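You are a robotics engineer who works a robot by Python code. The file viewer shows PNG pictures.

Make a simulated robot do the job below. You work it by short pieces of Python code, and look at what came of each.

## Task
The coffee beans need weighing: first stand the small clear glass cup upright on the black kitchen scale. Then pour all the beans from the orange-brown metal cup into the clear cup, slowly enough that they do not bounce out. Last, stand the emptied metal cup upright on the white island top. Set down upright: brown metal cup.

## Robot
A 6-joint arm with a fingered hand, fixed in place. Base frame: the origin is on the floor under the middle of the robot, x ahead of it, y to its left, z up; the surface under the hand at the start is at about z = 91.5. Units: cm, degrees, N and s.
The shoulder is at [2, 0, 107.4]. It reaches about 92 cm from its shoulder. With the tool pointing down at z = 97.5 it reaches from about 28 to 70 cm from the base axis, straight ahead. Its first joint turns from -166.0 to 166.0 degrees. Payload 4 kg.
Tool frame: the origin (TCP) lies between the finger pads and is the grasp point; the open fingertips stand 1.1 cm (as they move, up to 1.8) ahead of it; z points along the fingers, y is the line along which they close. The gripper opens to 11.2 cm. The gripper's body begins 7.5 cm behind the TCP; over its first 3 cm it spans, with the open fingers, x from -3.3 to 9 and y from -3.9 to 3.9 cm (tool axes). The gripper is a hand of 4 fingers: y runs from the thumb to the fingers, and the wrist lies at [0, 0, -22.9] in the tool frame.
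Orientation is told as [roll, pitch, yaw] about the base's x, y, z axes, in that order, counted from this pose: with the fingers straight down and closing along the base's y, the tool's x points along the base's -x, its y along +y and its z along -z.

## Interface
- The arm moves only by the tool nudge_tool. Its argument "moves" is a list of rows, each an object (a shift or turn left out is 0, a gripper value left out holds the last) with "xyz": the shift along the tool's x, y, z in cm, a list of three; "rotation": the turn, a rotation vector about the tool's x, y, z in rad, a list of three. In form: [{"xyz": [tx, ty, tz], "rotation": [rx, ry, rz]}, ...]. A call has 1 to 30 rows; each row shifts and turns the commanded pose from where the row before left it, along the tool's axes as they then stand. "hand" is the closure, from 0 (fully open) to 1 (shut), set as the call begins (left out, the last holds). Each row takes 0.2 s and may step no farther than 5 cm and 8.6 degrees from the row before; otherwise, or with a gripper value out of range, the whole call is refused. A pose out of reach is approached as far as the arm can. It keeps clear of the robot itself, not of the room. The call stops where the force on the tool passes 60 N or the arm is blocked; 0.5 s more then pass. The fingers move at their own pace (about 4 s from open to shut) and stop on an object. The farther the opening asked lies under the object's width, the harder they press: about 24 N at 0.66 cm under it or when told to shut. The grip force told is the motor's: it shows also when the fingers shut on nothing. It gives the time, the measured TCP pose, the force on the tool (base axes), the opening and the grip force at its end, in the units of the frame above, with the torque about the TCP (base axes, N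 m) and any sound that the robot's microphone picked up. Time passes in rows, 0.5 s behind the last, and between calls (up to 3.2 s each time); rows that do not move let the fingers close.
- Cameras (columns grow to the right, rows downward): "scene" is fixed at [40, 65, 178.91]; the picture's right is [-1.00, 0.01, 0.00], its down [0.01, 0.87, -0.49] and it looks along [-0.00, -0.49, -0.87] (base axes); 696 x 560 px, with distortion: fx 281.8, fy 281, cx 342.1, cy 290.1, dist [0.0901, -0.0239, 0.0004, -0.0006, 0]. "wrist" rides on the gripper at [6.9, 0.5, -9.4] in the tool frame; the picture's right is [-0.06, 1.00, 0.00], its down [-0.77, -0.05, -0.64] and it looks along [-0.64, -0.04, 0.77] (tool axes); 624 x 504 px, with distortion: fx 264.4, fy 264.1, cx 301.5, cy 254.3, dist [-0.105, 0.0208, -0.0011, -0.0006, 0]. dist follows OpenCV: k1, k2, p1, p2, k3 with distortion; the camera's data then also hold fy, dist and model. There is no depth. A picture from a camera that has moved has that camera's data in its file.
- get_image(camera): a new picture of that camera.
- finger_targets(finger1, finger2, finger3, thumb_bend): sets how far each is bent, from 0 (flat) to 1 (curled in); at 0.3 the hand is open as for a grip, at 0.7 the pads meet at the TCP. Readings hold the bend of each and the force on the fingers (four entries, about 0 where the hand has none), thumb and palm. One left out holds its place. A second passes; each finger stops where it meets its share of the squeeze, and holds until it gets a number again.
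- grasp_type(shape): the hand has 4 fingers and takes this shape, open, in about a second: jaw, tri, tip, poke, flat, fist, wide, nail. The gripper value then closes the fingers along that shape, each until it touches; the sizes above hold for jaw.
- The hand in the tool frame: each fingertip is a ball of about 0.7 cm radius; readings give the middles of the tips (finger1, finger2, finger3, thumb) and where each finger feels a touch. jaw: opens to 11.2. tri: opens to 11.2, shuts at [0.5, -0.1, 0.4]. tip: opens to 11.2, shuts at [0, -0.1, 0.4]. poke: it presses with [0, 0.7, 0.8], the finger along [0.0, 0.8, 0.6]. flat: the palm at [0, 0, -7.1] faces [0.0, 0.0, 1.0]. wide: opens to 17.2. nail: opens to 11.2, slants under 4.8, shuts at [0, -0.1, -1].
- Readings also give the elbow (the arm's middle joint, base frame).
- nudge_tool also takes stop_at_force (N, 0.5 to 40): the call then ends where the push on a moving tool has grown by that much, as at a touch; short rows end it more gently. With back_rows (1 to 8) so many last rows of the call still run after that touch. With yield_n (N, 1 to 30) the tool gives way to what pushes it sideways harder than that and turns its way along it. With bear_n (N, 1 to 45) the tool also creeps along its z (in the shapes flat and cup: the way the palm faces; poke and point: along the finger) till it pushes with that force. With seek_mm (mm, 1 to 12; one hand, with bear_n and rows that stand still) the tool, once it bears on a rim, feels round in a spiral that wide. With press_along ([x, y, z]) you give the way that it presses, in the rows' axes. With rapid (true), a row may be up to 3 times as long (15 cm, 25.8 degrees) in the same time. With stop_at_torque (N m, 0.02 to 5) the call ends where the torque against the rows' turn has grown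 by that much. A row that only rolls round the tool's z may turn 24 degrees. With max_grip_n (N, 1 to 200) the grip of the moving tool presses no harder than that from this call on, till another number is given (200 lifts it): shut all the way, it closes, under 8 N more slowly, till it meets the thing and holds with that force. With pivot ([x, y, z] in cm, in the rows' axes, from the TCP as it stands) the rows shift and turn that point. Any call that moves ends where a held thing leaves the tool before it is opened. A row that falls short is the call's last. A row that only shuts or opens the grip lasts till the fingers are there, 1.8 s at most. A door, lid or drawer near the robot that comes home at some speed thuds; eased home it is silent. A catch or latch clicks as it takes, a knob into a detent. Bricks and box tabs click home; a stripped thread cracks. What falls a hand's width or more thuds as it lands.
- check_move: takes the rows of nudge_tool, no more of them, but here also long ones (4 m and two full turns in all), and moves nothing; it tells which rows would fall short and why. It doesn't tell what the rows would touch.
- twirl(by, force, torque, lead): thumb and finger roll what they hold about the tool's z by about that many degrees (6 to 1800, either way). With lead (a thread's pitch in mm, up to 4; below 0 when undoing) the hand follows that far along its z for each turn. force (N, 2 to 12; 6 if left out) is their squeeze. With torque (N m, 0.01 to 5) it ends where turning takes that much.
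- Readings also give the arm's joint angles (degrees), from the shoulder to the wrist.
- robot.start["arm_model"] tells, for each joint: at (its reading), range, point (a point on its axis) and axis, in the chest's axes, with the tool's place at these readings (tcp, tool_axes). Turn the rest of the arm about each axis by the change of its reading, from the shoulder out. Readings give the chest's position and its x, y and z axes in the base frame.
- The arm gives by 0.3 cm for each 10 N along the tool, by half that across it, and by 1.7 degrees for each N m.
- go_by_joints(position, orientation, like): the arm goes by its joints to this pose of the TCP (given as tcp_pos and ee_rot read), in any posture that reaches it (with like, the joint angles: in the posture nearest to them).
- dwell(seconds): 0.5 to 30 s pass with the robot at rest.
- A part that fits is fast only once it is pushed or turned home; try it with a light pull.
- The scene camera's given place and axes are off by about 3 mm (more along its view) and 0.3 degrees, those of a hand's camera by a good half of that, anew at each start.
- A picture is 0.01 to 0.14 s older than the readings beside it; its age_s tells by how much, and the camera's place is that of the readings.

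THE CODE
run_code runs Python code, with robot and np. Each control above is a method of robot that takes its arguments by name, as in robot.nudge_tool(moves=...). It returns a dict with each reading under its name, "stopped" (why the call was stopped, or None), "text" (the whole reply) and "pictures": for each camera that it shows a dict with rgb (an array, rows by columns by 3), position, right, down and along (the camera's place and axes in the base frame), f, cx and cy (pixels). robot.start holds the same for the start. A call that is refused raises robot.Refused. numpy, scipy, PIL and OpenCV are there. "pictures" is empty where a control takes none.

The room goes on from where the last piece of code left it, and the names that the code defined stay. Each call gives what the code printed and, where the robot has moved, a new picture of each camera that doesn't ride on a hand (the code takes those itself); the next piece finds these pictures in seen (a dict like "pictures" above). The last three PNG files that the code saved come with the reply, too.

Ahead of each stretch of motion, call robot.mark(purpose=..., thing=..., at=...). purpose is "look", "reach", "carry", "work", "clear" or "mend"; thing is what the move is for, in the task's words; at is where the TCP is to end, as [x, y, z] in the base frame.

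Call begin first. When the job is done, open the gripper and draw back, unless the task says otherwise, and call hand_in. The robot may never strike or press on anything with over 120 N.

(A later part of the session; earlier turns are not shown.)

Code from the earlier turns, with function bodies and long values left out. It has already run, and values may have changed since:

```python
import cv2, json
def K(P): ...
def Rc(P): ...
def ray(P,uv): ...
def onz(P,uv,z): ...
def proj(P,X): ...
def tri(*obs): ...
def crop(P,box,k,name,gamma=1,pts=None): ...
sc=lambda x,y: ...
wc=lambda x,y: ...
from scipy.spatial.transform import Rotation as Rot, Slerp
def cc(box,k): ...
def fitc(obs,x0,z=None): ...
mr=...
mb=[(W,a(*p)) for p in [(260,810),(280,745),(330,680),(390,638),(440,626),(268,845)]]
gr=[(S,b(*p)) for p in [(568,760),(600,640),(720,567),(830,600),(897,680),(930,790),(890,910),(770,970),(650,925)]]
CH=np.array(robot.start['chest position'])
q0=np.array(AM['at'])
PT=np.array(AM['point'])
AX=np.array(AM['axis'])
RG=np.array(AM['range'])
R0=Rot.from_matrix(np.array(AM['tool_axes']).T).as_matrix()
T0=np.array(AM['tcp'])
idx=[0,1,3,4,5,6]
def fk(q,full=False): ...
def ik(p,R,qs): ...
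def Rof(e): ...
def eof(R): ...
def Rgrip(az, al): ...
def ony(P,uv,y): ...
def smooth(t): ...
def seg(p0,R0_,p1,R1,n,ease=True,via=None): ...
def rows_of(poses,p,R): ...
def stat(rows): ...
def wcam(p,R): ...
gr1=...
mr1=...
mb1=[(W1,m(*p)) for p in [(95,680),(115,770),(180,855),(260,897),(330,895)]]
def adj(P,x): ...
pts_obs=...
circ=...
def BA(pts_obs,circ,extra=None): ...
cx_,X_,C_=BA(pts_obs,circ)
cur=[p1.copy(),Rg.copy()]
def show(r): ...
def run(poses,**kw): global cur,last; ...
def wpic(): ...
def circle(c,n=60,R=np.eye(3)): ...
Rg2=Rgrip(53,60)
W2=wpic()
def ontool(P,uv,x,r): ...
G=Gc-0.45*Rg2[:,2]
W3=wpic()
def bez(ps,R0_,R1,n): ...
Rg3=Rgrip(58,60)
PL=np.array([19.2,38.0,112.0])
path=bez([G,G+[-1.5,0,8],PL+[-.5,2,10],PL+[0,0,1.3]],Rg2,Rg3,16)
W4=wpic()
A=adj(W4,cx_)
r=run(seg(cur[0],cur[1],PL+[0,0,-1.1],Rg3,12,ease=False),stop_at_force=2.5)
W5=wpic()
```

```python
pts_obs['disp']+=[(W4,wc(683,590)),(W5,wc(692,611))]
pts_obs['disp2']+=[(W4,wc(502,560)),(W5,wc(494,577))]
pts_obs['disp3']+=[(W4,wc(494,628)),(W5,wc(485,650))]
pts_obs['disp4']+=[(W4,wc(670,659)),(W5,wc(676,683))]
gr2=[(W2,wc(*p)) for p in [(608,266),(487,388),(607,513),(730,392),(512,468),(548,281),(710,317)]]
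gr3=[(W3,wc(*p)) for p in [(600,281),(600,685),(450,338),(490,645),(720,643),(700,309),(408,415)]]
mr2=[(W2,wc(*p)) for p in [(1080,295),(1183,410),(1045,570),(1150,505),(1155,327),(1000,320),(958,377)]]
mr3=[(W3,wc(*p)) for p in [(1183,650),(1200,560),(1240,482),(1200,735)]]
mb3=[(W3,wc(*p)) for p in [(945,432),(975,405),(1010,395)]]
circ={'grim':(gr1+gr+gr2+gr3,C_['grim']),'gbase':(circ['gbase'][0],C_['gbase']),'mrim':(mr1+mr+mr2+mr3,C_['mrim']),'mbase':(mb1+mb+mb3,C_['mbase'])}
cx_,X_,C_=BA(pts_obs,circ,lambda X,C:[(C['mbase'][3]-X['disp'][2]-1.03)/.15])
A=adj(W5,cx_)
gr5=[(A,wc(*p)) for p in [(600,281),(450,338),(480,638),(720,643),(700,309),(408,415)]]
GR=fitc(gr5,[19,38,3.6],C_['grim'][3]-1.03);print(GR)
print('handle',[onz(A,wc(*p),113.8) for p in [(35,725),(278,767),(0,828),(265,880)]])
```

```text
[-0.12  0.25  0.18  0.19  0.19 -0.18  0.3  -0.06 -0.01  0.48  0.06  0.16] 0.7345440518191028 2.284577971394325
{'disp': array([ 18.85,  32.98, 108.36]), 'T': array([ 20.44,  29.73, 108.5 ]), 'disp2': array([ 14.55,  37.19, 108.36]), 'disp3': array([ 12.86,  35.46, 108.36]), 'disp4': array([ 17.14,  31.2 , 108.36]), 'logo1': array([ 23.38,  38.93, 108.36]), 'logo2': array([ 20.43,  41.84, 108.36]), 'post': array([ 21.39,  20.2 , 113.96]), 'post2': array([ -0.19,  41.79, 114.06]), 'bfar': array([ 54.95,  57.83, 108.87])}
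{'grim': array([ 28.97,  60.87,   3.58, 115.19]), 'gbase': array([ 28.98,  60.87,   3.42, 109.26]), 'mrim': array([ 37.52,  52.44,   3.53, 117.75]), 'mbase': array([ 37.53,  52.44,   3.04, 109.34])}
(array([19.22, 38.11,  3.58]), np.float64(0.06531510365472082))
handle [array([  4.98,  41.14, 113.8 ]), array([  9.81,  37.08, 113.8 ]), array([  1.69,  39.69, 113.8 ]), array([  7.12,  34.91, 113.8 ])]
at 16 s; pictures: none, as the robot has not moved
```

```python
GL=np.array([19.24,38.1,114.15]);GRAD=3.58
MC=np.array([37.52,52.44]);MZ0,MZ1,MR0,MR1=109.3,117.72,3.04,3.55;MH=MZ1-MZ0
def boxp(x,y,z,n=5): return [(a,b,c,0.) for a in np.linspace(*x,n) for b in np.linspace(*y,n) for c in np.linspace(*z,n)]
def chain(ps): return [tuple(np.array(ps[i])*(1-t)+np.array(ps[i+1])*t) for i in range(len(ps)-1) for t in np.linspace(0,1,4)]
def hand(op=0):
    H={'fing':sum([chain([(x,3.9+op,.5,.75),(x,4.5+op*.65,-1.45,1),(x,4.8,-4.2,1.1),(x,3,-7.5,1.2)]) for x in (-1.9,0,1.9)],[]),
    'thumb':chain([(0,-4-op,.3,.8),(0,-4.8-op*.65,-1.45,1.1),(0,-5.3,-4.3,1.25),(0,-3,-7.5,1.3)]),
    'body':boxp((-3.3,3.3),(-3.9,3.9),(-13,-7.1)),'cam':boxp((6,9.8),(-1.7,2.7),(-13.6,-8.8)),'box':boxp((-5.5,-3.3),(-2.5,2.5),(-13.2,-9.2)),
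    'wrist':[(0,0,-15,3.4),(0,0,-18,4.5),(0,0,-22.9,6.2)]}
    return {k:np.array(v) for k,v in H.items()}
def dcyl(P,c,r,z0,z1):
    dr=np.linalg.norm(P[:,:2]-c,axis=1)-r;dz=np.maximum(P[:,2]-z1,z0-P[:,2])
    return np.hypot(np.maximum(dr,0),np.maximum(dz,0))+np.minimum(np.maximum(dr,dz),0)
def dbox(P,u,v,z):
    Q=np.c_[(P[:,0]+P[:,1])/2**.5,(P[:,1]-P[:,0])/2**.5,P[:,2]];lo=np.array([u[0],v[0],z[0]]);hi=np.array([u[1],v[1],z[1]])
    d=np.maximum(lo-Q,Q-hi);return np.linalg.norm(np.maximum(d,0),axis=1)+np.minimum(d.max(1),0)
OB={'glass':lambda P:dcyl(P,GL[:2],GRAD,108,GL[2]),'handle':lambda P:dbox(P,(29,32),(-1.2,30.5),(100,114.2)),'cart':lambda P:dbox(P,(30,120),(-1.2,30.5),(0,109.4)),'metal':lambda P:dcyl(P,MC,MR1,109,MZ1),'island':lambda P:P[:,2]-91.5}
def clear(p,R,obs=('glass','handle','cart'),op=0):
    out={}
    for k,v in hand(op).items():
        P=p+v[:,:3]@R.T
        for o in obs: out[(k,o)]=float((OB[o](P)-v[:,3]).min())
    k=min(out,key=out.get);return round(out[k],1),k
tt=np.linspace(0,2*np.pi,72,endpoint=False)
CUP=np.vstack([np.c_[(MR1+(MR0-MR1)*s)*np.cos(tt),(MR1+(MR0-MR1)*s)*np.sin(tt),0*tt-MH*s] for s in np.linspace(0,1,35)]) # origin: rim centre
def dglass(P):
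    rr=np.linalg.norm(P[:,:2]-GL[:2],axis=1);dr=np.maximum(np.abs(rr-3.46)-.12,0);return np.hypot(dr,np.maximum(P[:,2]-GL[2],0))
def cup_pose(th,psi,off,h):
    d=np.array([np.cos(np.radians(psi)),np.sin(np.radians(psi)),0]);Rt=Rot.from_rotvec(np.cross([0,0,1],d)*np.radians(th)).as_matrix()
    lip=GL-d*off+[0,0,h];return lip-Rt@d*MR1,Rt
def minh(th,off,cl=.6):
    for h in np.arange(11,-2,-.05):
        c,Rt=cup_pose(th,0,off,h)
        if dglass(c+CUP@Rt.T).min()<cl: return round(h+.05,2)
    return -2
HS={th:minh(th,1.15) for th in (50,60,70,80,90,100,110,120,130,135)};print(HS)
for al in (20,30,40):
  for phi in (45,60,75):
    for psi in (105,120,135,150):
        Rg0=Rgrip(psi-phi,al);t0=np.array([0,0,-4.3])-.45*Rg0[:,2];q=[-65,0,0,130,0,0,60];Q=[];cl=[];E=0
        for th in (50,70,90,110,135):
            c,Rt=cup_pose(th,psi,1.15,HS[th]);p=c+Rt@t0;R=Rt@Rg0;q,e=ik(p,R,q);Q.append(q);E=max(E,e);cl.append(clear(p,R))
        Q=np.array(Q);print(al,phi,psi,E,min(cl),'j1',Q[[0,-1],0].round(),'j4max',Q[:,3].max().round(),'j5',Q[:,4].min().round(),Q[:,4].max().round(),'j6',Q[:,5].min().round(),Q[:,5].max().round(),'j7',Q[-1,6].round())
```

```text
{50: np.float64(2.55), 60: np.float64(1.9), 70: np.float64(1.35), 80: np.float64(0.9), 90: np.float64(0.5), 100: np.float64(0.1), 110: np.float64(-0.3), 120: np.float64(-0.7), 130: np.float64(-0.7), 135: np.float64(-0.65)}
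20 45 105 11.79 (1.2, ('thumb', 'handle')) j1 [ -90. -100.] j4max 132.0 j5 42.0 84.0 j6 25.0 45.0 j7 9.0
20 45 120 7.6 (1.4, ('thumb', 'glass')) j1 [ -74. -103.] j4max 134.0 j5 21.0 84.0 j6 18.0 37.0 j7 3.0
20 45 135 3.19 (0.1, ('cam', 'handle')) j1 [ -54. -107.] j4max 132.0 j5 -4.0 84.0 j6 15.0 27.0 j7 1.0
20 45 150 0 (-1.3, ('cam', 'handle')) j1 [ -39. -110.] j4max 131.0 j5 -24.0 82.0 j6 12.0 18.0 j7 2.0
20 60 105 10.96 (0.5, ('thumb', 'handle')) j1 [-103. -104.] j4max 135.0 j5 61.0 84.0 j6 21.0 35.0 j7 17.0
20 60 120 6.85 (0.6, ('thumb', 'glass')) j1 [ -92. -106.] j4max 140.0 j5 45.0 84.0 j6 8.0 25.0 j7 14.0
20 60 135 2.93 (-1.1, ('cam', 'handle')) j1 [ -71. -109.] j4max 141.0 j5 19.0 84.0 j6 -2.0 13.0 j7 15.0
20 60 150 0.03 (-1.4, ('cam', 'handle')) j1 [ -47. -111.] j4max 145.0 j5 -13.0 84.0 j6 -3.0 -2.0 j7 22.0
20 75 105 11.41 (-1.9, ('wrist', 'handle')) j1 [-109. -106.] j4max 136.0 j5 75.0 84.0 j6 19.0 26.0 j7 26.0
20 75 120 7.91 (-1.0, ('body', 'handle')) j1 [-105. -108.] j4max 145.0 j5 65.0 84.0 j6 6.0 15.0 j7 23.0
20 75 135 5.15 (-1.5, ('cam', 'handle')) j1 [ -91. -109.] j4max 147.0 j5 47.0 84.0 j6 -11.0 1.0 j7 26.0
20 75 150 4.24 (-1.5, ('cam', 'handle')) j1 [ -63. -107.] j4max 147.0 j5 10.0 84.0 j6 -23.0 -16.0 j7 28.0
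30 45 105 15.47 (1.1, ('cam', 'cart')) j1 [ -91. -101.] j4max 124.0 j5 47.0 84.0 j6 36.0 47.0 j7 16.0
30 45 120 11.6 (1.0, ('wrist', 'handle')) j1 [ -81. -103.] j4max 127.0 j5 32.0 84.0 j6 28.0 40.0 j7 10.0
30 45 135 7.49 (0.9, ('cam', 'handle')) j1 [ -66. -105.] j4max 127.0 j5 14.0 84.0 j6 19.0 30.0 j7 6.0
30 45 150 3.54 (-1.2, ('cam', 'handle')) j1 [ -52. -108.] j4max 132.0 j5 -6.0 84.0 j6 11.0 24.0 j7 6.0
30 60 105 14.97 (-1.1, ('wrist', 'handle')) j1 [-101. -105.] j4max 128.0 j5 63.0 84.0 j6 31.0 39.0 j7 26.0
30 60 120 11.28 (-2.0, ('wrist', 'handle')) j1 [ -94. -105.] j4max 132.0 j5 50.0 84.0 j6 20.0 30.0 j7 19.0
30 60 135 7.64 (-0.8, ('body', 'handle')) j1 [ -81. -107.] j4max 135.0 j5 32.0 84.0 j6 10.0 18.0 j7 17.0
30 60 150 4.68 (-1.4, ('cam', 'handle')) j1 [ -62. -108.] j4max 141.0 j5 8.0 84.0 j6 -1.0 6.0 j7 20.0
30 75 105 15.44 (-4.7, ('wrist', 'handle')) j1 [-106. -115.] j4max 146.0 j5 76.0 84.0 j6 28.0 33.0 j7 51.0
30 75 120 12.52 (-2.7, ('wrist', 'handle')) j1 [-103. -106.] j4max 136.0 j5 66.0 84.0 j6 10.0 21.0 j7 26.0
30 75 135 9.62 (-1.4, ('body', 'handle')) j1 [ -95. -106.] j4max 141.0 j5 53.0 84.0 j6 -1.0 8.0 j7 24.0
30 75 150 7.61 (-1.5, ('cam', 'handle')) j1 [ -77. -106.] j4max 147.0 j5 29.0 84.0 j6 -14.0 -8.0 j7 27.0
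40 45 105 18.93 (-0.7, ('cam', 'cart')) j1 [ -91. -104.] j4max 128.0 j5 55.0 84.0 j6 42.0 52.0 j7 25.0
40 45 120 15.57 (-1.5, ('wrist', 'handle')) j1 [ -85. -104.] j4max 129.0 j5 43.0 84.0 j6 30.0 44.0 j7 19.0
40 45 135 11.94 (-2.8, ('wrist', 'handle')) j1 [ -76. -104.] j4max 129.0 j5 29.0 84.0 j6 19.0 35.0 j7 11.0
40 45 150 8.32 (-0.9, ('body', 'handle')) j1 [ -65. -106.] j4max 132.0 j5 13.0 84.0 j6 9.0 30.0 j7 8.0
40 60 105 18.43 (-1.5, ('cam', 'cart')) j1 [ -98. -111.] j4max 139.0 j5 67.0 84.0 j6 37.0 45.0 j7 42.0
40 60 120 15.55 (-4.5, ('wrist', 'handle')) j1 [ -94. -111.] j4max 140.0 j5 56.0 84.0 j6 27.0 35.0 j7 38.0
40 60 135 12.37 (-2.9, ('wrist', 'handle')) j1 [ -86. -105.] j4max 133.0 j5 42.0 84.0 j6 10.0 24.0 j7 19.0
40 60 150 9.37 (-1.5, ('cam', 'cart')) j1 [ -74. -105.] j4max 137.0 j5 24.0 84.0 j6 -1.0 15.0 j7 18.0
40 75 105 18.14 (-4.2, ('wrist', 'handle')) j1 [-102. -117.] j4max 147.0 j5 79.0 84.0 j6 34.0 40.0 j7 59.0
40 75 120 16.28 (-5.3, ('wrist', 'handle')) j1 [-101. -118.] j4max 147.0 j5 68.0 84.0 j6 21.0 30.0 j7 57.0
40 75 135 14.13 (-3.4, ('wrist', 'handle')) j1 [ -96. -103.] j4max 136.0 j5 57.0 84.0 j6 -0.0 17.0 j7 24.0
40 75 150 11.71 (-2.4, ('cam', 'cart')) j1 [ -85. -103.] j4max 143.0 j5 40.0 84.0 j6 -12.0 4.0 j7 25.0
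at 16 s; pictures: none, as the robot has not moved
```

```python
import time
AXn=AX/np.maximum(np.linalg.norm(AX,axis=1),1e-9)[:,None]
KK=[np.array([[0,-a[2],a[1]],[a[2],0,-a[0]],[-a[1],a[0],0]]) for a in AXn];K2=[k_@k_ for k_ in KK];I3=np.eye(3)
def ikf(p,R,qs,it=25):
    q=np.array(qs,float)
    for _ in range(it):
        M=I3;t=np.zeros(3);ax=[];pt=[]
        for i in idx:
            ax.append(M@AXn[i]);pt.append(M@PT[i]+t);an=np.radians(q[i]-q0[i])
            Ri=I3+np.sin(an)*KK[i]+(1-np.cos(an))*K2[i];t=t+M@(PT[i]-Ri@PT[i]);M=M@Ri
        pp=M@T0+t;e=np.r_[p-CH-pp,30*cv2.Rodrigues(R@(M@R0).T)[0][:,0]];n=np.linalg.norm(e)
        if n<.02: break
        ax=np.array(ax);J=np.c_[np.cross(ax,pp-np.array(pt)),30*ax].T
        d=np.degrees(np.linalg.solve(J.T@J+.3*np.eye(6),J.T@e));q[idx]+=d*min(1,25/np.abs(d).max())
    mg=np.minimum(q-RG[:,0],RG[:,1]-q)[idx].min()
    return q,(round(float(mg),1) if n<.1 else -99)
HH=hand();HN=sum([[k_]*len(v) for k_,v in HH.items()],[]);HA=np.vstack(list(HH.values()));HO=np.vstack(list(hand(1.7).values()))
def clear(p,R,obs=('glass','handle','cart'),op=0):
    H=HO if op else HA;P=p+H[:,:3]@R.T;best=(99,)
    for o in obs:
        d=OB[o](P)-H[:,3];i=d.argmin();best=min(best,(round(float(d[i]),1),HN[i],o))
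    return best
FL=np.diag([-1.,-1,1]);res=[];t_=time.time()
for flip,al in [(0,0),(0,8),(0,15),(0,25),(1,38)]:
  for phi in range(-105,106,15):
    for az in range(-30,151,15):
        psi=az+phi;Rg0=Rgrip(az,al)@(FL if flip else I3);t0=np.array([0,0,-4.3])-.45*Rg0[:,2];q=[-65,0,0,130,0,0,-90 if flip else 90];Q=[];cl=[];E=99
        for th in (30,60,80,100,120,130):
            c,Rt=cup_pose(th,psi,1.15,HS.get(th,8));p=c+Rt@t0;R=Rt@Rg0;q,e=ikf(p,R,q)
            if th>30:
                Q.append(q);E=min(E,e);cl.append(clear(p,R))
                if E<0: break
        if E>=0:
            Q=np.array(Q);res.append((min(cl),flip,al,phi,az,psi,E,Q.min(0).round()[idx].tolist(),Q.max(0).round()[idx].tolist()))
print(time.time()-t_,len(res))
for x in sorted(res,reverse=True)[:60]: print(x)
```

```text
3.066094398498535 54
((3.3, 'thumb', 'glass'), 0, 8, 15, 135, 150, 1.9, [-99.0, 3.0, 99.0, -46.0, 43.0, -35.0], [-34.0, 21.0, 105.0, 82.0, 58.0, 20.0])
((3.3, 'thumb', 'glass'), 0, 0, 15, 150, 165, 10.6, [-95.0, 4.0, 89.0, -73.0, 40.0, -36.0], [-30.0, 22.0, 108.0, 61.0, 60.0, 26.0])
((3.3, 'thumb', 'glass'), 0, 0, 15, 135, 150, 9.7, [-96.0, 4.0, 99.0, -59.0, 47.0, -34.0], [-29.0, 17.0, 104.0, 74.0, 57.0, 24.0])
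((3.1, 'cam', 'handle'), 0, 8, 15, 150, 165, 15.2, [-99.0, 4.0, 93.0, -58.0, 35.0, -34.0], [-34.0, 17.0, 110.0, 69.0, 59.0, 18.0])
((2.6, 'thumb', 'glass'), 0, 8, 30, 105, 135, 1.0, [-102.0, -6.0, 104.0, -24.0, 30.0, -19.0], [-40.0, 21.0, 124.0, 83.0, 42.0, 23.0])
((2.6, 'thumb', 'glass'), 0, 0, 30, 150, 180, 10.3, [-85.0, -5.0, 92.0, -74.0, 16.0, -37.0], [-28.0, 23.0, 127.0, 32.0, 48.0, 10.0])
((2.6, 'thumb', 'glass'), 0, 0, 30, 135, 165, 23.7, [-94.0, -3.0, 107.0, -60.0, 24.0, -26.0], [-26.0, 13.0, 122.0, 49.0, 41.0, 8.0])
((2.6, 'thumb', 'glass'), 0, 0, 30, 120, 150, 22.1, [-98.0, -4.0, 115.0, -49.0, 32.0, -20.0], [-27.0, 8.0, 118.0, 62.0, 37.0, 12.0])
((2.6, 'thumb', 'glass'), 0, 0, 30, 105, 135, 9.5, [-99.0, -7.0, 106.0, -37.0, 26.0, -18.0], [-31.0, 15.0, 126.0, 74.0, 42.0, 20.0])
((2.3, 'cam', 'handle'), 0, 8, 30, 120, 150, 13.4, [-102.0, -4.0, 116.0, -37.0, 30.0, -18.0], [-34.0, 12.0, 117.0, 71.0, 37.0, 13.0])
((2.2, 'cam', 'handle'), 0, 8, 30, 150, 180, 16.6, [-93.0, -5.0, 98.0, -61.0, 10.0, -34.0], [-31.0, 17.0, 130.0, 44.0, 48.0, 4.0])
((2.2, 'cam', 'handle'), 0, 8, 30, 135, 165, 22.7, [-100.0, -4.0, 109.0, -49.0, 20.0, -22.0], [-31.0, 9.0, 124.0, 59.0, 41.0, 6.0])
((2.1, 'body', 'handle'), 1, 38, -30, -15, -45, 1.0, [-75.0, -0.0, 111.0, -83.0, 2.0, -2.0], [-22.0, 21.0, 138.0, 2.0, 42.0, 18.0])
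((1.7, 'thumb', 'glass'), 0, 8, 45, 90, 135, 7.6, [-106.0, -12.0, 120.0, -11.0, 10.0, -2.0], [-48.0, 15.0, 135.0, 76.0, 25.0, 25.0])
((1.7, 'thumb', 'glass'), 0, 0, 45, 150, 195, 3.5, [-51.0, -9.0, 93.0, -81.0, -2.0, -63.0], [-26.0, 28.0, 135.0, -18.0, 39.0, 0.0])
((1.7, 'thumb', 'glass'), 0, 0, 45, 135, 180, 10.7, [-72.0, -10.0, 108.0, -68.0, -2.0, -41.0], [-23.0, 18.0, 136.0, 12.0, 31.0, -5.0])
((1.7, 'thumb', 'glass'), 0, 0, 45, 120, 165, 12.6, [-90.0, -8.0, 121.0, -57.0, 4.0, -23.0], [-22.0, 8.0, 134.0, 39.0, 22.0, -3.0])
((1.7, 'thumb', 'glass'), 0, 0, 45, 105, 150, 16.0, [-100.0, -9.0, 129.0, -45.0, 13.0, -10.0], [-25.0, 1.0, 131.0, 56.0, 16.0, 4.0])
((1.6, 'thumb', 'handle'), 0, 0, 45, 90, 135, 9.1, [-104.0, -12.0, 121.0, -28.0, 5.0, -4.0], [-35.0, 9.0, 138.0, 68.0, 25.0, 18.0])
((1.6, 'cam', 'handle'), 0, 15, 15, 150, 165, 9.2, [-102.0, 5.0, 96.0, -43.0, 31.0, -32.0], [-39.0, 16.0, 112.0, 75.0, 60.0, 10.0])
((1.4, 'cam', 'handle'), 0, 15, 30, 120, 150, 6.7, [-104.0, -4.0, 116.0, -25.0, 28.0, -16.0], [-41.0, 17.0, 117.0, 77.0, 38.0, 13.0])
((1.0, 'cam', 'handle'), 0, 15, 45, 90, 135, 0.9, [-107.0, -11.0, 119.0, 3.0, 15.0, -1.0], [-59.0, 20.0, 132.0, 83.0, 25.0, 30.0])
((1.0, 'cam', 'handle'), 0, 8, 45, 150, 195, 6.4, [-58.0, -10.0, 99.0, -69.0, -14.0, -59.0], [-28.0, 21.0, 141.0, -8.0, 38.0, -6.0])
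((1.0, 'cam', 'handle'), 0, 8, 45, 135, 180, 6.5, [-83.0, -9.0, 112.0, -57.0, -11.0, -35.0], [-26.0, 12.0, 140.0, 28.0, 30.0, -6.0])
((1.0, 'cam', 'handle'), 0, 8, 45, 120, 165, 9.9, [-98.0, -9.0, 122.0, -46.0, 0.0, -16.0], [-28.0, 3.0, 137.0, 52.0, 22.0, -1.0])
((1.0, 'cam', 'handle'), 0, 8, 45, 105, 150, 16.8, [-105.0, -9.0, 129.0, -32.0, 13.0, -5.0], [-34.0, 7.0, 130.0, 66.0, 16.0, 9.0])
((0.9, 'thumb', 'handle'), 0, 0, 45, 75, 120, 4.1, [-104.0, -16.0, 110.0, 2.0, 2.0, -4.0], [-59.0, 18.0, 141.0, 80.0, 35.0, 41.0])
((0.8, 'cam', 'handle'), 0, 0, 60, 135, 195, 6.0, [-31.0, -1.0, 108.0, -78.0, -10.0, -82.0], [-22.0, 26.0, 140.0, -49.0, 25.0, -14.0])
((0.8, 'cam', 'handle'), 0, 0, 60, 120, 180, 3.0, [-49.0, -9.0, 122.0, -68.0, -20.0, -59.0], [-19.0, 16.0, 144.0, -20.0, 15.0, -17.0])
((0.8, 'cam', 'handle'), 0, 0, 60, 105, 165, 2.3, [-80.0, -10.0, 135.0, -59.0, -19.0, -28.0], [-19.0, 7.0, 145.0, 25.0, 3.0, -15.0])
((0.8, 'cam', 'handle'), 0, 0, 60, 90, 150, 3.3, [-99.0, -12.0, 141.0, -46.0, -10.0, -4.0], [-25.0, -2.0, 144.0, 53.0, -7.0, -2.0])
((0.7, 'cam', 'handle'), 0, 15, 30, 150, 180, 13.5, [-99.0, -4.0, 101.0, -48.0, 5.0, -30.0], [-35.0, 12.0, 133.0, 53.0, 47.0, -2.0])
((0.7, 'cam', 'handle'), 0, 15, 30, 135, 165, 17.6, [-104.0, -2.0, 110.0, -37.0, 17.0, -19.0], [-36.0, 9.0, 126.0, 66.0, 42.0, 4.0])
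((0.3, 'cam', 'handle'), 0, 25, 15, 150, 165, 1.3, [-105.0, 5.0, 100.0, -20.0, 27.0, -30.0], [-48.0, 22.0, 114.0, 83.0, 60.0, -2.0])
((0.1, 'cam', 'handle'), 0, 15, 45, 105, 150, 10.7, [-107.0, -9.0, 129.0, -19.0, 13.0, -0.0], [-43.0, 12.0, 130.0, 73.0, 17.0, 13.0])
((-0.1, 'cam', 'handle'), 0, 8, 60, 75, 135, 1.8, [-109.0, -13.0, 135.0, 9.0, -12.0, 13.0], [-64.0, 13.0, 145.0, 76.0, 9.0, 37.0])
((-0.3, 'cam', 'handle'), 0, 15, 45, 150, 195, 2.3, [-67.0, -9.0, 104.0, -59.0, -25.0, -51.0], [-30.0, 16.0, 145.0, 5.0, 36.0, -10.0])
((-0.3, 'cam', 'handle'), 0, 15, 45, 135, 180, 3.1, [-92.0, -8.0, 115.0, -48.0, -16.0, -28.0], [-30.0, 8.0, 144.0, 44.0, 29.0, -7.0])
((-0.3, 'cam', 'handle'), 0, 15, 45, 120, 165, 7.9, [-104.0, -8.0, 123.0, -35.0, -1.0, -11.0], [-34.0, 4.0, 139.0, 62.0, 22.0, 1.0])
((-0.4, 'fing', 'handle'), 0, 15, -60, 45, -15, 5.0, [-77.0, -11.0, 140.0, -77.0, -7.0, 155.0], [-22.0, 14.0, 142.0, 2.0, -0.0, 162.0])
((-0.5, 'cam', 'handle'), 0, 25, 30, 135, 165, 7.7, [-107.0, -2.0, 112.0, -19.0, 14.0, -15.0], [-46.0, 16.0, 128.0, 76.0, 42.0, 1.0])
((-0.5, 'cam', 'handle'), 0, 8, 60, 150, 210, 3.6, [-26.0, 7.0, 98.0, -80.0, -7.0, -99.0], [-24.0, 29.0, 140.0, -62.0, 31.0, -12.0])
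((-0.5, 'cam', 'handle'), 0, 8, 60, 135, 195, 0.5, [-34.0, -1.0, 113.0, -69.0, -23.0, -85.0], [-23.0, 19.0, 147.0, -47.0, 22.0, -16.0])
((-0.5, 'cam', 'handle'), 0, 8, 60, 90, 150, 3.2, [-106.0, -11.0, 141.0, -28.0, -9.0, 8.0], [-36.0, 5.0, 144.0, 66.0, -6.0, 10.0])
((-0.7, 'fing', 'handle'), 0, 8, -60, 45, -15, 2.9, [-90.0, -12.0, 141.0, -69.0, -11.0, 165.0], [-24.0, 7.0, 143.0, 20.0, -2.0, 169.0])
((-0.8, 'fing', 'handle'), 0, 8, -60, 60, 0, 1.5, [-60.0, -13.0, 132.0, -78.0, -11.0, 135.0], [-22.0, 15.0, 146.0, -19.0, 13.0, 167.0])
((-0.8, 'cam', 'handle'), 0, 15, 60, 75, 135, 1.5, [-111.0, -11.0, 133.0, 24.0, -4.0, 17.0], [-75.0, 19.0, 142.0, 83.0, 11.0, 45.0])
((-0.9, 'cam', 'handle'), 0, 25, 30, 150, 180, 9.7, [-105.0, -3.0, 106.0, -30.0, 0.0, -26.0], [-42.0, 8.0, 137.0, 66.0, 46.0, -8.0])
((-1.0, 'cam', 'handle'), 0, 15, 60, 90, 150, 2.6, [-109.0, -10.0, 140.0, -10.0, -6.0, 18.0], [-49.0, 12.0, 144.0, 75.0, -4.0, 18.0])
((-1.0, 'cam', 'handle'), 0, 0, 75, 120, 195, 2.9, [-20.0, 13.0, 121.0, -81.0, -9.0, -104.0], [-18.0, 27.0, 143.0, -73.0, 10.0, -28.0])
((-1.1, 'cam', 'handle'), 0, 25, 45, 105, 150, 1.2, [-109.0, -8.0, 127.0, 1.0, 13.0, 6.0], [-57.0, 20.0, 130.0, 83.0, 21.0, 18.0])
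((-1.3, 'cam', 'handle'), 0, 25, 45, 120, 165, 6.1, [-108.0, -7.0, 123.0, -18.0, -1.0, -3.0], [-45.0, 13.0, 141.0, 75.0, 22.0, 7.0])
((-1.3, 'cam', 'handle'), 0, 15, 60, 150, 210, 0.6, [-27.0, 7.0, 104.0, -72.0, -18.0, -106.0], [-24.0, 23.0, 146.0, -59.0, 29.0, -17.0])
((-1.4, 'cam', 'handle'), 0, 8, 75, 135, 210, 1.4, [-22.0, 21.0, 111.0, -83.0, -3.0, -112.0], [-19.0, 29.0, 139.0, -78.0, 17.0, -24.0])
at 16 s; pictures: none, as the robot has not moved
```

```python
def pole(q):
    pts=fk(q,True)[2];P=np.vstack([np.linspace(pts[1],pts[3],10),np.linspace(pts[3],pts[4],10),pts[5:6]])
    return float(np.linalg.norm(P[:,:2]-[-6.8,16.4],axis=1).min()-2.4-5)
def feas(flip,al,phi,dep,ths=(45,60,80,100,120,130)):
    out={}
    for th in ths:
        ok=[]
        for az in range(-60,181,10):
            psi=az+phi;Rg0=Rgrip(az,al)@(FL if flip else I3);t0=np.array([0,0,-dep])-.45*Rg0[:,2]
            c,Rt=cup_pose(th,psi,1.15,HS.get(th,3.5));p=c+Rt@t0;R=Rt@Rg0;cl=clear(p,R)
            if cl[0]<1.5: continue
            w=p-22.9*R[:,2];j1=-np.degrees(np.arctan2(w[1],w[0]-2))
            for j7 in (0,120,-120):
                q,e=ikf(p,R,[j1,0,0,125,0,15,j7])
                if e>4:
                    if pole(q)>2: ok.append(f'{psi}:{cl[0]}')
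                    break
        out[th]=ok
    return out
for flip,al,phi in [(0,15,15),(0,15,30),(0,15,45),(0,10,30),(0,10,45),(0,15,-15),(0,15,-30),(0,15,-45),(0,15,-60),(1,38,-30),(1,38,-45)]:
    print(flip,al,phi)
    for th,v in feas(flip,al,phi,3.9).items(): print('   ',th,' '.join(v))
```

```text
0 15 15
    45 75:2.3 85:2.3 95:2.4 105:2.6 115:3.0 125:3.5 135:3.5 145:3.5 155:3.5 165:3.5
    60 -45:3.3 -35:3.3 -25:3.2 -15:2.7 65:2.0 75:1.9 85:1.9 95:2.1 105:2.4 115:2.8 125:3.3 135:3.3 145:3.3 155:3.3 165:3.3 175:3.3 185:3.3
    80 -5:3.4 15:3.4 55:3.0 65:2.7 75:2.6 85:2.6 95:2.7 105:2.9 115:3.3 125:3.4 135:3.4 145:3.4 155:3.4 165:3.4 175:3.4 185:3.4 195:3.4
    100 15:3.3 25:3.3 35:3.3 45:3.3 55:3.3 125:3.3 135:3.3 145:3.3 155:3.3 165:3.3 175:3.3 185:3.3 195:3.3
    120 195:3.0
    130 
0 15 30
    45 90:2.0 100:2.1 110:2.3 120:2.5 130:2.5 140:2.5 150:2.5 160:2.5 170:2.5 180:2.5
    60 90:1.6 100:1.7 110:1.9 120:2.3 130:2.4 140:2.4 150:2.4 160:2.4 170:2.4 180:2.4 190:2.4 200:2.4
    80 30:2.5 110:2.4 120:2.5 130:2.5 140:2.5 150:2.5 160:2.5 170:2.5 180:2.5 190:2.5 200:2.5 210:2.5
    100 150:2.5 160:2.5 170:2.5 180:2.5 190:2.5 200:2.5 210:2.5
    120 190:2.3 200:2.3 210:2.3
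    130 
0 15 45
    45 
    60 
    80 135:1.7 145:1.7 155:1.7 165:1.7 175:1.7 185:1.7 195:1.7 205:1.7 215:1.7 225:1.7
    100 155:1.8 165:1.8 175:1.8 185:1.8 195:1.8 205:1.8 215:1.8 225:1.8
    120 
    130 
0 10 30
    45 90:1.9 100:2.0 110:2.2 120:2.5 130:2.5 140:2.5 150:2.5 160:2.5 170:2.5 180:2.5
    60 90:1.5 100:1.6 110:1.8 120:2.2 130:2.4 140:2.4 150:2.4 160:2.4 170:2.4 180:2.4 190:2.4 200:2.4
    80 10:2.5 20:2.5 110:2.3 120:2.5 130:2.5 140:2.5 150:2.5 160:2.5 170:2.5 180:2.5 190:2.5 200:2.5 210:2.5
    100 140:2.5 150:2.5 160:2.5 170:2.5 180:2.5 190:2.5 200:2.5 210:2.5
    120 180:2.3 190:2.3 200:2.3 210:2.3
    130 190:1.5 200:1.5 210:1.5
0 10 45
    45 
    60 125:1.5 135:1.5 145:1.5 155:1.5 165:1.5 175:1.5 185:1.5 195:1.5 205:1.5
    80 125:1.7 135:1.7 145:1.7 155:1.7 165:1.7 175:1.7 185:1.7 195:1.7 205:1.7 215:1.7 225:1.7
    100 155:1.8 165:1.8 175:1.8 185:1.8 195:1.8 205:1.8 215:1.8 225:1.8
    120 175:1.6 185:1.6 195:1.6 205:1.6 215:1.6 225:1.6
    130 
0 15 -15
    45 55:1.8 65:2.6 75:3.2 85:3.2 95:3.2 105:3.2 115:3.2
    60 55:1.6 65:2.4 75:2.4 85:2.4 95:2.4 105:2.4 115:2.4 155:2.4 165:2.4
    80 -75:2.2 -65:2.2 -55:2.2 -45:2.2 -35:2.2 5:2.1 15:2.0 25:2.0 35:2.1 45:2.2 55:2.2 65:2.2 75:2.2 115:2.2 125:2.2 135:2.2 145:2.2 155:2.2 165:2.2
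    100 -75:1.9 -65:1.9 -55:1.9 -45:1.9 -35:1.9 -25:1.9 -15:1.9 -5:1.9 5:1.9 65:1.9 75:1.9 85:1.9 95:1.9 105:1.9 115:1.9
    120 
    130 -55:1.5 -45:1.5 -35:1.5
0 15 -30
    45 50:1.6 60:2.3 70:2.3 80:2.3 90:2.3
    60 
    80 
    100 
    120 
    130 
0 15 -45
    45 
    60 
    80 
    100 
    120 
    130 
0 15 -60
    45 
    60 
    80 
    100 
    120 
    130 
1 38 -30
    45 -50:2.4 -40:2.4 -30:2.4 -20:2.4 -10:2.4 0:2.4 10:2.3 20:2.4 30:2.4 40:2.4 50:2.4 60:2.4 70:2.4 80:2.4 130:2.4 140:2.4 150:2.4
    60 -90:2.3 -80:2.3 -70:2.3 -60:2.3 -50:2.3 -40:2.3 -30:2.3 -20:2.2 -10:2.0 0:1.9 10:1.8 20:1.9 30:2.1 40:2.3 50:2.3 100:2.3 130:2.3 140:2.3 150:2.3
    80 -90:2.5 -80:2.5 -70:2.5 -60:2.5 -50:2.5 -40:2.5 -30:2.5 -20:2.5 -10:2.4 0:2.2 10:2.1
    100 -90:2.5 -80:2.5 -70:2.5 -60:2.5 -50:2.5 -40:2.5 -30:2.5 -20:2.5
    120 -60:2.2 -50:2.2 -40:2.2
    130 
1 38 -45
    45 
    60 
    80 -75:1.7 -65:1.7 -55:1.7 -45:1.7 -35:1.7 -25:1.7 -15:1.7 -5:1.7 5:1.7
    100 -85:1.7 -75:1.7 -65:1.7 -55:1.7 -45:1.7 -35:1.7 -25:1.7 -15:1.7
    120 
    130
at 16 s; pictures: none, as the robot has not moved
```

```python
AL,PHI,DEP=15,28,3.7
Rm=Rgrip(100,AL);M=np.r_[MC,MZ1-DEP]-.45*Rm[:,2]
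def audit(path,q,obs,op=0,every=1):
    for i,(p,R) in enumerate(path):
        q,e=ikf(p,R,q)
        if i%every==0 or i==len(path)-1: print(i,p,q[idx].round(),e,clear(p,R,obs,op),round(pole(q),1))
    return q
preM=M-Rm[:,2]*5+[0,0,1.5]
pathA=bez([cur[0],cur[0]+[0,0,11],cur[0]+[2,0,12],preM+[1,-8,5],preM],cur[1],Rm,18)
q=audit(pathA,last['joint angles'],('glass','handle','cart','metal'),1);print(stat(rows_of(pathA,*cur)))
q=audit(seg(preM,Rm,M,Rm,5),q,('glass','handle','cart','metal'),1)
def pour_pose(th,psi,off,h):
    Rg0=Rgrip(psi-PHI,AL);t0=np.array([0,0,-DEP])-.45*Rg0[:,2];c,Rt=cup_pose(th,psi,off,h);return c+Rt@t0,Rt@Rg0
P50=pour_pose(50,178,1.15,3.0)
pathB=bez([M,M+[0,0,6],P50[0]+[3,3,3],P50[0]],Rm,P50[1],20)
q=audit(pathB,q,('glass','handle','cart'),0,2)
TH=[50,60,70,80,90,100,110,120,130,135];HL=[3,2,1.4,.95,.55,.2,0,.2,1.0,1.5]
q=audit([pour_pose(th,np.interp(th,[50,135],[178,200]),1.15,h) for th,h in zip(TH,HL)],q,('glass','handle','cart'))
```

```text
0 [ 19.15  38.   111.96] [-71.  -0. 125.   7.  25.  98.] 21.5 (0.4, 'fing', 'cart') 6.4
1 [ 19.16  38.   112.76] [-70.  -1. 125.   7.  26.  98.] 22.4 (1.0, 'fing', 'glass') 6.4
2 [ 19.2   38.   114.01] [-70.  -2. 123.   6.  28.  97.] 23.7 (1.2, 'fing', 'glass') 6.5
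3 [ 19.34  38.01 115.64] [-69.  -3. 122.   5.  30.  96.] 25.0 (1.6, 'fing', 'glass') 6.8
4 [ 19.74  38.03 117.56] [-66.  -5. 121.   2.  30.  93.] 26.1 (2.4, 'fing', 'glass') 7.4
5 [ 20.74  38.11 119.54] [-61.  -6. 120.  -5.  29.  90.] 27.2 (4.2, 'fing', 'glass') 8.3
6 [ 22.61  38.32 121.01] [-52.  -6. 119. -15.  26.  86.] 27.9 (6.1, 'thumb', 'glass') 9.6
7 [ 25.03  38.68 121.7 ] [-42.  -4. 119. -27.  21.  80.] 28.3 (6.9, 'thumb', 'glass') 10.7
8 [ 27.58  39.19 121.85] [-34.   1. 118. -38.  16.  73.] 29.0 (7.1, 'thumb', 'glass') 11.1
9 [ 30.1   39.85 121.65] [-27.   7. 116. -48.  12.  66.] 30.7 (7.2, 'thumb', 'glass') 11.2
10 [ 32.47  40.66 121.21] [-23.  13. 113. -57.   9.  60.] 27.2 (7.7, 'fing', 'metal') 11.2
11 [ 34.59  41.65 120.59] [-21.  20. 109. -63.   7.  55.] 20.8 (6.5, 'fing', 'metal') 11.2
12 [ 36.32  42.8  119.83] [-20.  26. 105. -67.   6.  52.] 16.5 (5.6, 'fing', 'metal') 11.2
13 [ 37.56  44.06 118.99] [-21.  30. 100. -70.   5.  51.] 14.1 (4.8, 'fing', 'metal') 11.2
14 [ 38.23  45.31 118.17] [-22.  33.  98. -71.   4.  50.] 13.2 (4.1, 'fing', 'metal') 11.2
15 [ 38.45  46.34 117.51] [-22.  35.  96. -71.   3.  50.] 13.3 (3.5, 'fing', 'metal') 11.2
16 [ 38.46  47.02 117.08] [-23.  36.  96. -70.   3.  50.] 13.7 (3.0, 'fing', 'metal') 11.2
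17 [ 38.43  47.26 116.93] [-24.  36.  95. -70.   3.  50.] 13.9 (2.9, 'fing', 'metal') 11.2
(18, np.float64(2.61), np.float64(7.51))
0 [ 38.35  47.75 116.64] [-24.  36.  95. -70.   2.  50.] 14.4 (2.5, 'fing', 'metal') 11.2
1 [ 38.14  48.93 115.95] [-26.  37.  95. -69.   1.  50.] 15.5 (1.9, 'fing', 'metal') 11.2
2 [ 37.89  50.34 115.12] [-27.  39.  94. -67.  -0.  50.] 16.8 (1.4, 'fing', 'metal') 11.2
3 [ 37.68  51.52 114.43] [-29.  40.  93. -66.  -1.  50.] 17.8 (1.2, 'fing', 'metal') 11.2
4 [ 37.6   52.01 114.14] [-29.  40.  93. -66.  -2.  50.] 18.2 (1.2, 'fing', 'metal') 11.2
0 [ 37.59  52.01 114.29] [-29.  40.  93. -66.  -1.  50.] 18.2 (2.0, 'box', 'cart') 11.2
2 [ 37.45  51.83 115.41] [-29.  39.  92. -66.  -0.  51.] 18.1 (3.1, 'box', 'cart') 11.2
4 [ 36.7   50.89 117.03] [-29.  37.  91. -67.   4.  51.] 17.1 (5.0, 'box', 'cart') 11.2
6 [ 35.26  49.08 118.37] [-28.  34.  89. -69.  12.  49.] 14.8 (6.8, 'fing', 'cart') 11.2
8 [ 33.41  46.78 119.2 ] [-27.  32.  85. -72.  23.  45.] 11.9 (7.9, 'thumb', 'cart') 11.2
10 [ 31.41  44.32 119.56] [-28.  30.  82. -75.  35.  39.] 9.5 (6.6, 'thumb', 'glass') 11.2
12 [ 29.45  41.97 119.5 ] [-29.  27.  82. -74.  44.  32.] 9.6 (5.0, 'thumb', 'glass') 11.2
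14 [ 27.73  39.95 119.1 ] [-31.  23.  86. -71.  50.  24.] 13.0 (3.9, 'thumb', 'glass') 11.2
16 [ 26.44  38.5  118.48] [-31.  20.  91. -67.  51.  17.] 17.1 (3.1, 'thumb', 'glass') 11.2
18 [ 25.74  37.76 117.95] [-31.  18.  94. -65.  51.  14.] 19.5 (2.6, 'thumb', 'glass') 11.2
19 [ 25.65  37.67 117.86] [-31.  18.  95. -64.  51.  14.] 19.8 (2.6, 'thumb', 'glass') 11.2
0 [ 25.65  37.67 117.86] [-31.  18.  95. -64.  51.  14.] 19.8 (2.6, 'thumb', 'glass') 11.2
1 [ 25.46  37.96 117.76] [-36.  13.  99. -50.  50.  -0.] 34.4 (2.5, 'thumb', 'glass') 11.1
2 [ 25.11  38.22 118.02] [-42.   8. 104. -35.  48. -13.] 43.4 (2.5, 'thumb', 'glass') 10.7
3 [ 24.6   38.44 118.35] [-48.   3. 108. -21.  43. -23.] 38.9 (2.6, 'thumb', 'glass') 10.1
4 [ 23.95  38.59 118.63] [-55.  -0. 113.  -9.  36. -32.] 33.9 (2.6, 'thumb', 'glass') 9.2
5 [ 23.2   38.66 118.85] [-63.  -4. 119.   2.  28. -39.] 28.5 (2.6, 'thumb', 'glass') 7.9
6 [ 22.37  38.64 119.07] [-70.  -6. 124.  12.  18. -43.] 22.6 (2.6, 'thumb', 'glass') 6.4
7 [ 21.49  38.54 119.55] [-78.  -7. 130.  21.   8. -45.] 16.8 (3.0, 'thumb', 'glass') 4.6
8 [ 20.6   38.34 120.47] [-86.  -8. 136.  31.  -3. -45.] 11.2 (2.1, 'cam', 'handle') 2.6
9 [ 20.16  38.22 120.97] [-89.  -8. 139.  35.  -8. -44.] 8.3 (1.6, 'cam', 'handle') 1.7
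at 16 s; pictures: none, as the robot has not moved
```

```python
robot.mark(purpose='clear',thing='small clear glass cup',at=(cur[0]+[0,0,7]).tolist())
r=run([(cur[0],cur[1])]*1,hand=0.17)
if r['width']>8.3:
    pathA=bez([cur[0],cur[0]+[0,0,10],cur[0]+[2,0,10],preM+[1,-8,4],preM],cur[1],Rm,18)
    t=robot.check_move(moves=rows_of(pathA,*cur))['text'];print(t)
    if t.startswith('every'):
        robot.mark(purpose='reach',thing='orange-brown metal cup',at=M.tolist())
        r=run(pathA,hand=0.0)
W6=wpic();A=adj(W6,cx_)
crop(W6,(0,0,624,504),2,'w.png',pts=np.vstack([proj(A,circle(c,30)) for c in (C_['mrim'],C_['mbase'],[GL[0],GL[1],GRAD,GL[2]])]))
```

```text
(1, np.float64(0.0), np.float64(0.0))
{'stopped': None, 'time': 17.8, 'tcp_pos': [19.14, 38.0, 111.68], 'ee_rot': [0.1, 29.9, -121.9], 'contact_force': [-0.3, 0.3, 0.5], 'moment': [0.03, -0.03, 0.0], 'width': 9.18, 'grasp_force': 0.1, 'finger forces': [0.0, 0.1, 0.1, 0.0, 0.1, 0.0], 'fingertips': [[1.97, 5.24, 0.44], [0.0, 5.24, 0.5], [-1.89, 5.3, 0.49], [0.02, -5.35, 0.26]], 'joint angles': [-70.3, 0.3, 0.0, 125.9, 6.7, 24.3, 97.9]}
['mean force: [0.03, 0.0, 0.09]', "joints allow a turn about the tool's z of: [70.0, -270.0]"]
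err [-0.01  0.    0.  ] [0.05 0.07 0.05]
every row is in reach
fingertips at the last pose, as now bent (base frame): [[43.5, 49.1, 118.6], [43.6, 48.6, 116.7], [43.7, 48.2, 114.9], [33.1, 46.6, 116.8]]
(18, np.float64(2.49), np.float64(7.51))
{'stopped': None, 'time': 21.7, 'tcp_pos': [38.31, 47.3, 116.7], 'ee_rot': [-0.7, 75.2, -80.6], 'contact_force': [0.0, -0.8, -0.3], 'moment': [-0.04, -0.01, 0.01], 'width': 11.21, 'grasp_force': 0.0, 'finger forces': [0.1, 0.0, 0.1, 0.0, 0.1, 0.0], 'fingertips': [[1.97, 6.28, 0.57], [-0.06, 6.28, 0.55], [-1.89, 6.24, 0.52], [0.02, -6.39, 0.26]], 'joint angles': [-23.4, 36.3, 0.0, 95.5, -70.4, 2.4, 49.7]}
["joints allow a turn about the tool's z of: [120.0, -220.0]"]
err [-0.12  0.04 -0.23] [0.17 0.21 0.08]
at 22 s; pictures: scene, w.png
```

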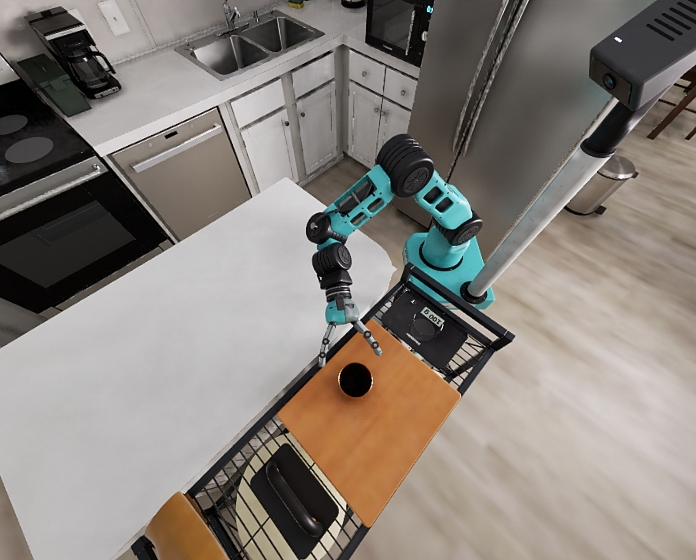

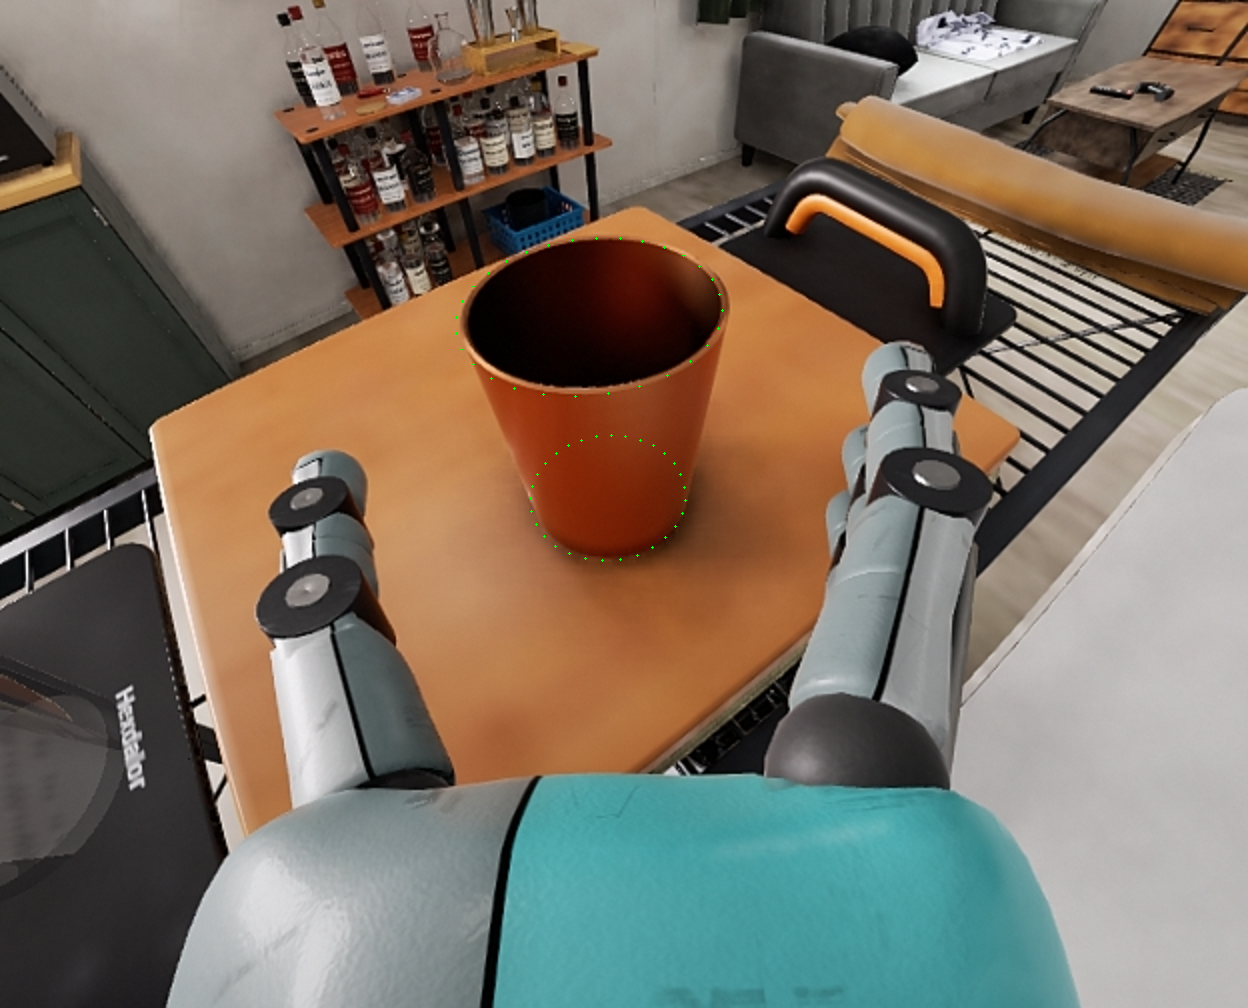

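```python
S6=seen['scene']
M=M+[.06,.05,0]
robot.mark(purpose='reach',thing='orange-brown metal cup',at=M.tolist())
r=run(seg(cur[0],cur[1],M,Rm,6),hand=0.12)
if not r['stopped']:
    r=run([(M,Rm)]*2,hand=1.0,max_grip_n=16)
W7=wpic();A=adj(W7,cx_);r7=r
crop(W7,(0,0,624,504),2,'w.png',pts=np.vstack([proj(A,circle(c,30)) for c in (C_['mrim'],C_['mbase'],[GL[0],GL[1],GRAD,GL[2]])]))
crop(S6,(385,285,475,375),10,'s.png',gamma=.6,pts=proj(adj(S6,cx_),circle([GL[0],GL[1],GRAD,GL[2]],24)))
```

```text
(6, np.float64(1.35), np.float64(0.0))
{'stopped': None, 'time': 23.4, 'tcp_pos': [37.64, 51.99, 114.13], 'ee_rot': [-0.7, 75.2, -80.6], 'contact_force': [0.3, 0.0, -0.2], 'moment': [-0.02, -0.03, -0.02], 'width': 9.71, 'grasp_force': 0.1, 'finger forces': [0.0, 0.0, 0.0, 0.0, 0.0, 0.1], 'fingertips': [[1.91, 5.62, 0.46], [-0.02, 5.56, 0.39], [-1.9, 5.47, 0.47], [0.0, -5.7, 0.35]], 'joint angles': [-29.2, 40.3, 0.0, 92.5, -66.1, -1.6, 50.2]}
["joints allow a turn about the tool's z of: [120.0, -220.0]"]
err [-0.02 -0.07 -0.01] [0.17 0.21 0.08]
(2, np.float64(0.0), np.float64(0.0))
{'stopped': None, 'time': 26.0, 'tcp_pos': [37.65, 51.97, 114.11], 'ee_rot': [-0.7, 75.2, -80.6], 'contact_force': [0.3, 0.4, -0.2], 'moment': [-0.04, -0.04, -0.02], 'width': 5.94, 'grasp_force': 15.6, 'finger forces': [5.4, 4.8, 5.3, 0.1, 15.3, 0.1], 'fingertips': [[1.87, 3.44, 0.43], [0.01, 3.37, 0.46], [-1.88, 3.27, 0.43], [-0.02, -4.0, 0.32]], 'joint angles': [-29.2, 40.3, 0.0, 92.6, -66.1, -1.5, 50.2]}
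['mean force: [0.16, 0.06, -0.03]', 'touch: [[1.88, 2.96, 0.4], [0.04, 2.94, 0.41], [-1.88, 2.82, 0.52], [0.11, -3.61, 0.44]]', "joints allow a turn about the tool's z of: [120.0, -220.0]"]
err [-0.01 -0.09 -0.03] [0.17 0.21 0.08]
at 26 s; pictures: scene, w.png, s.png
```

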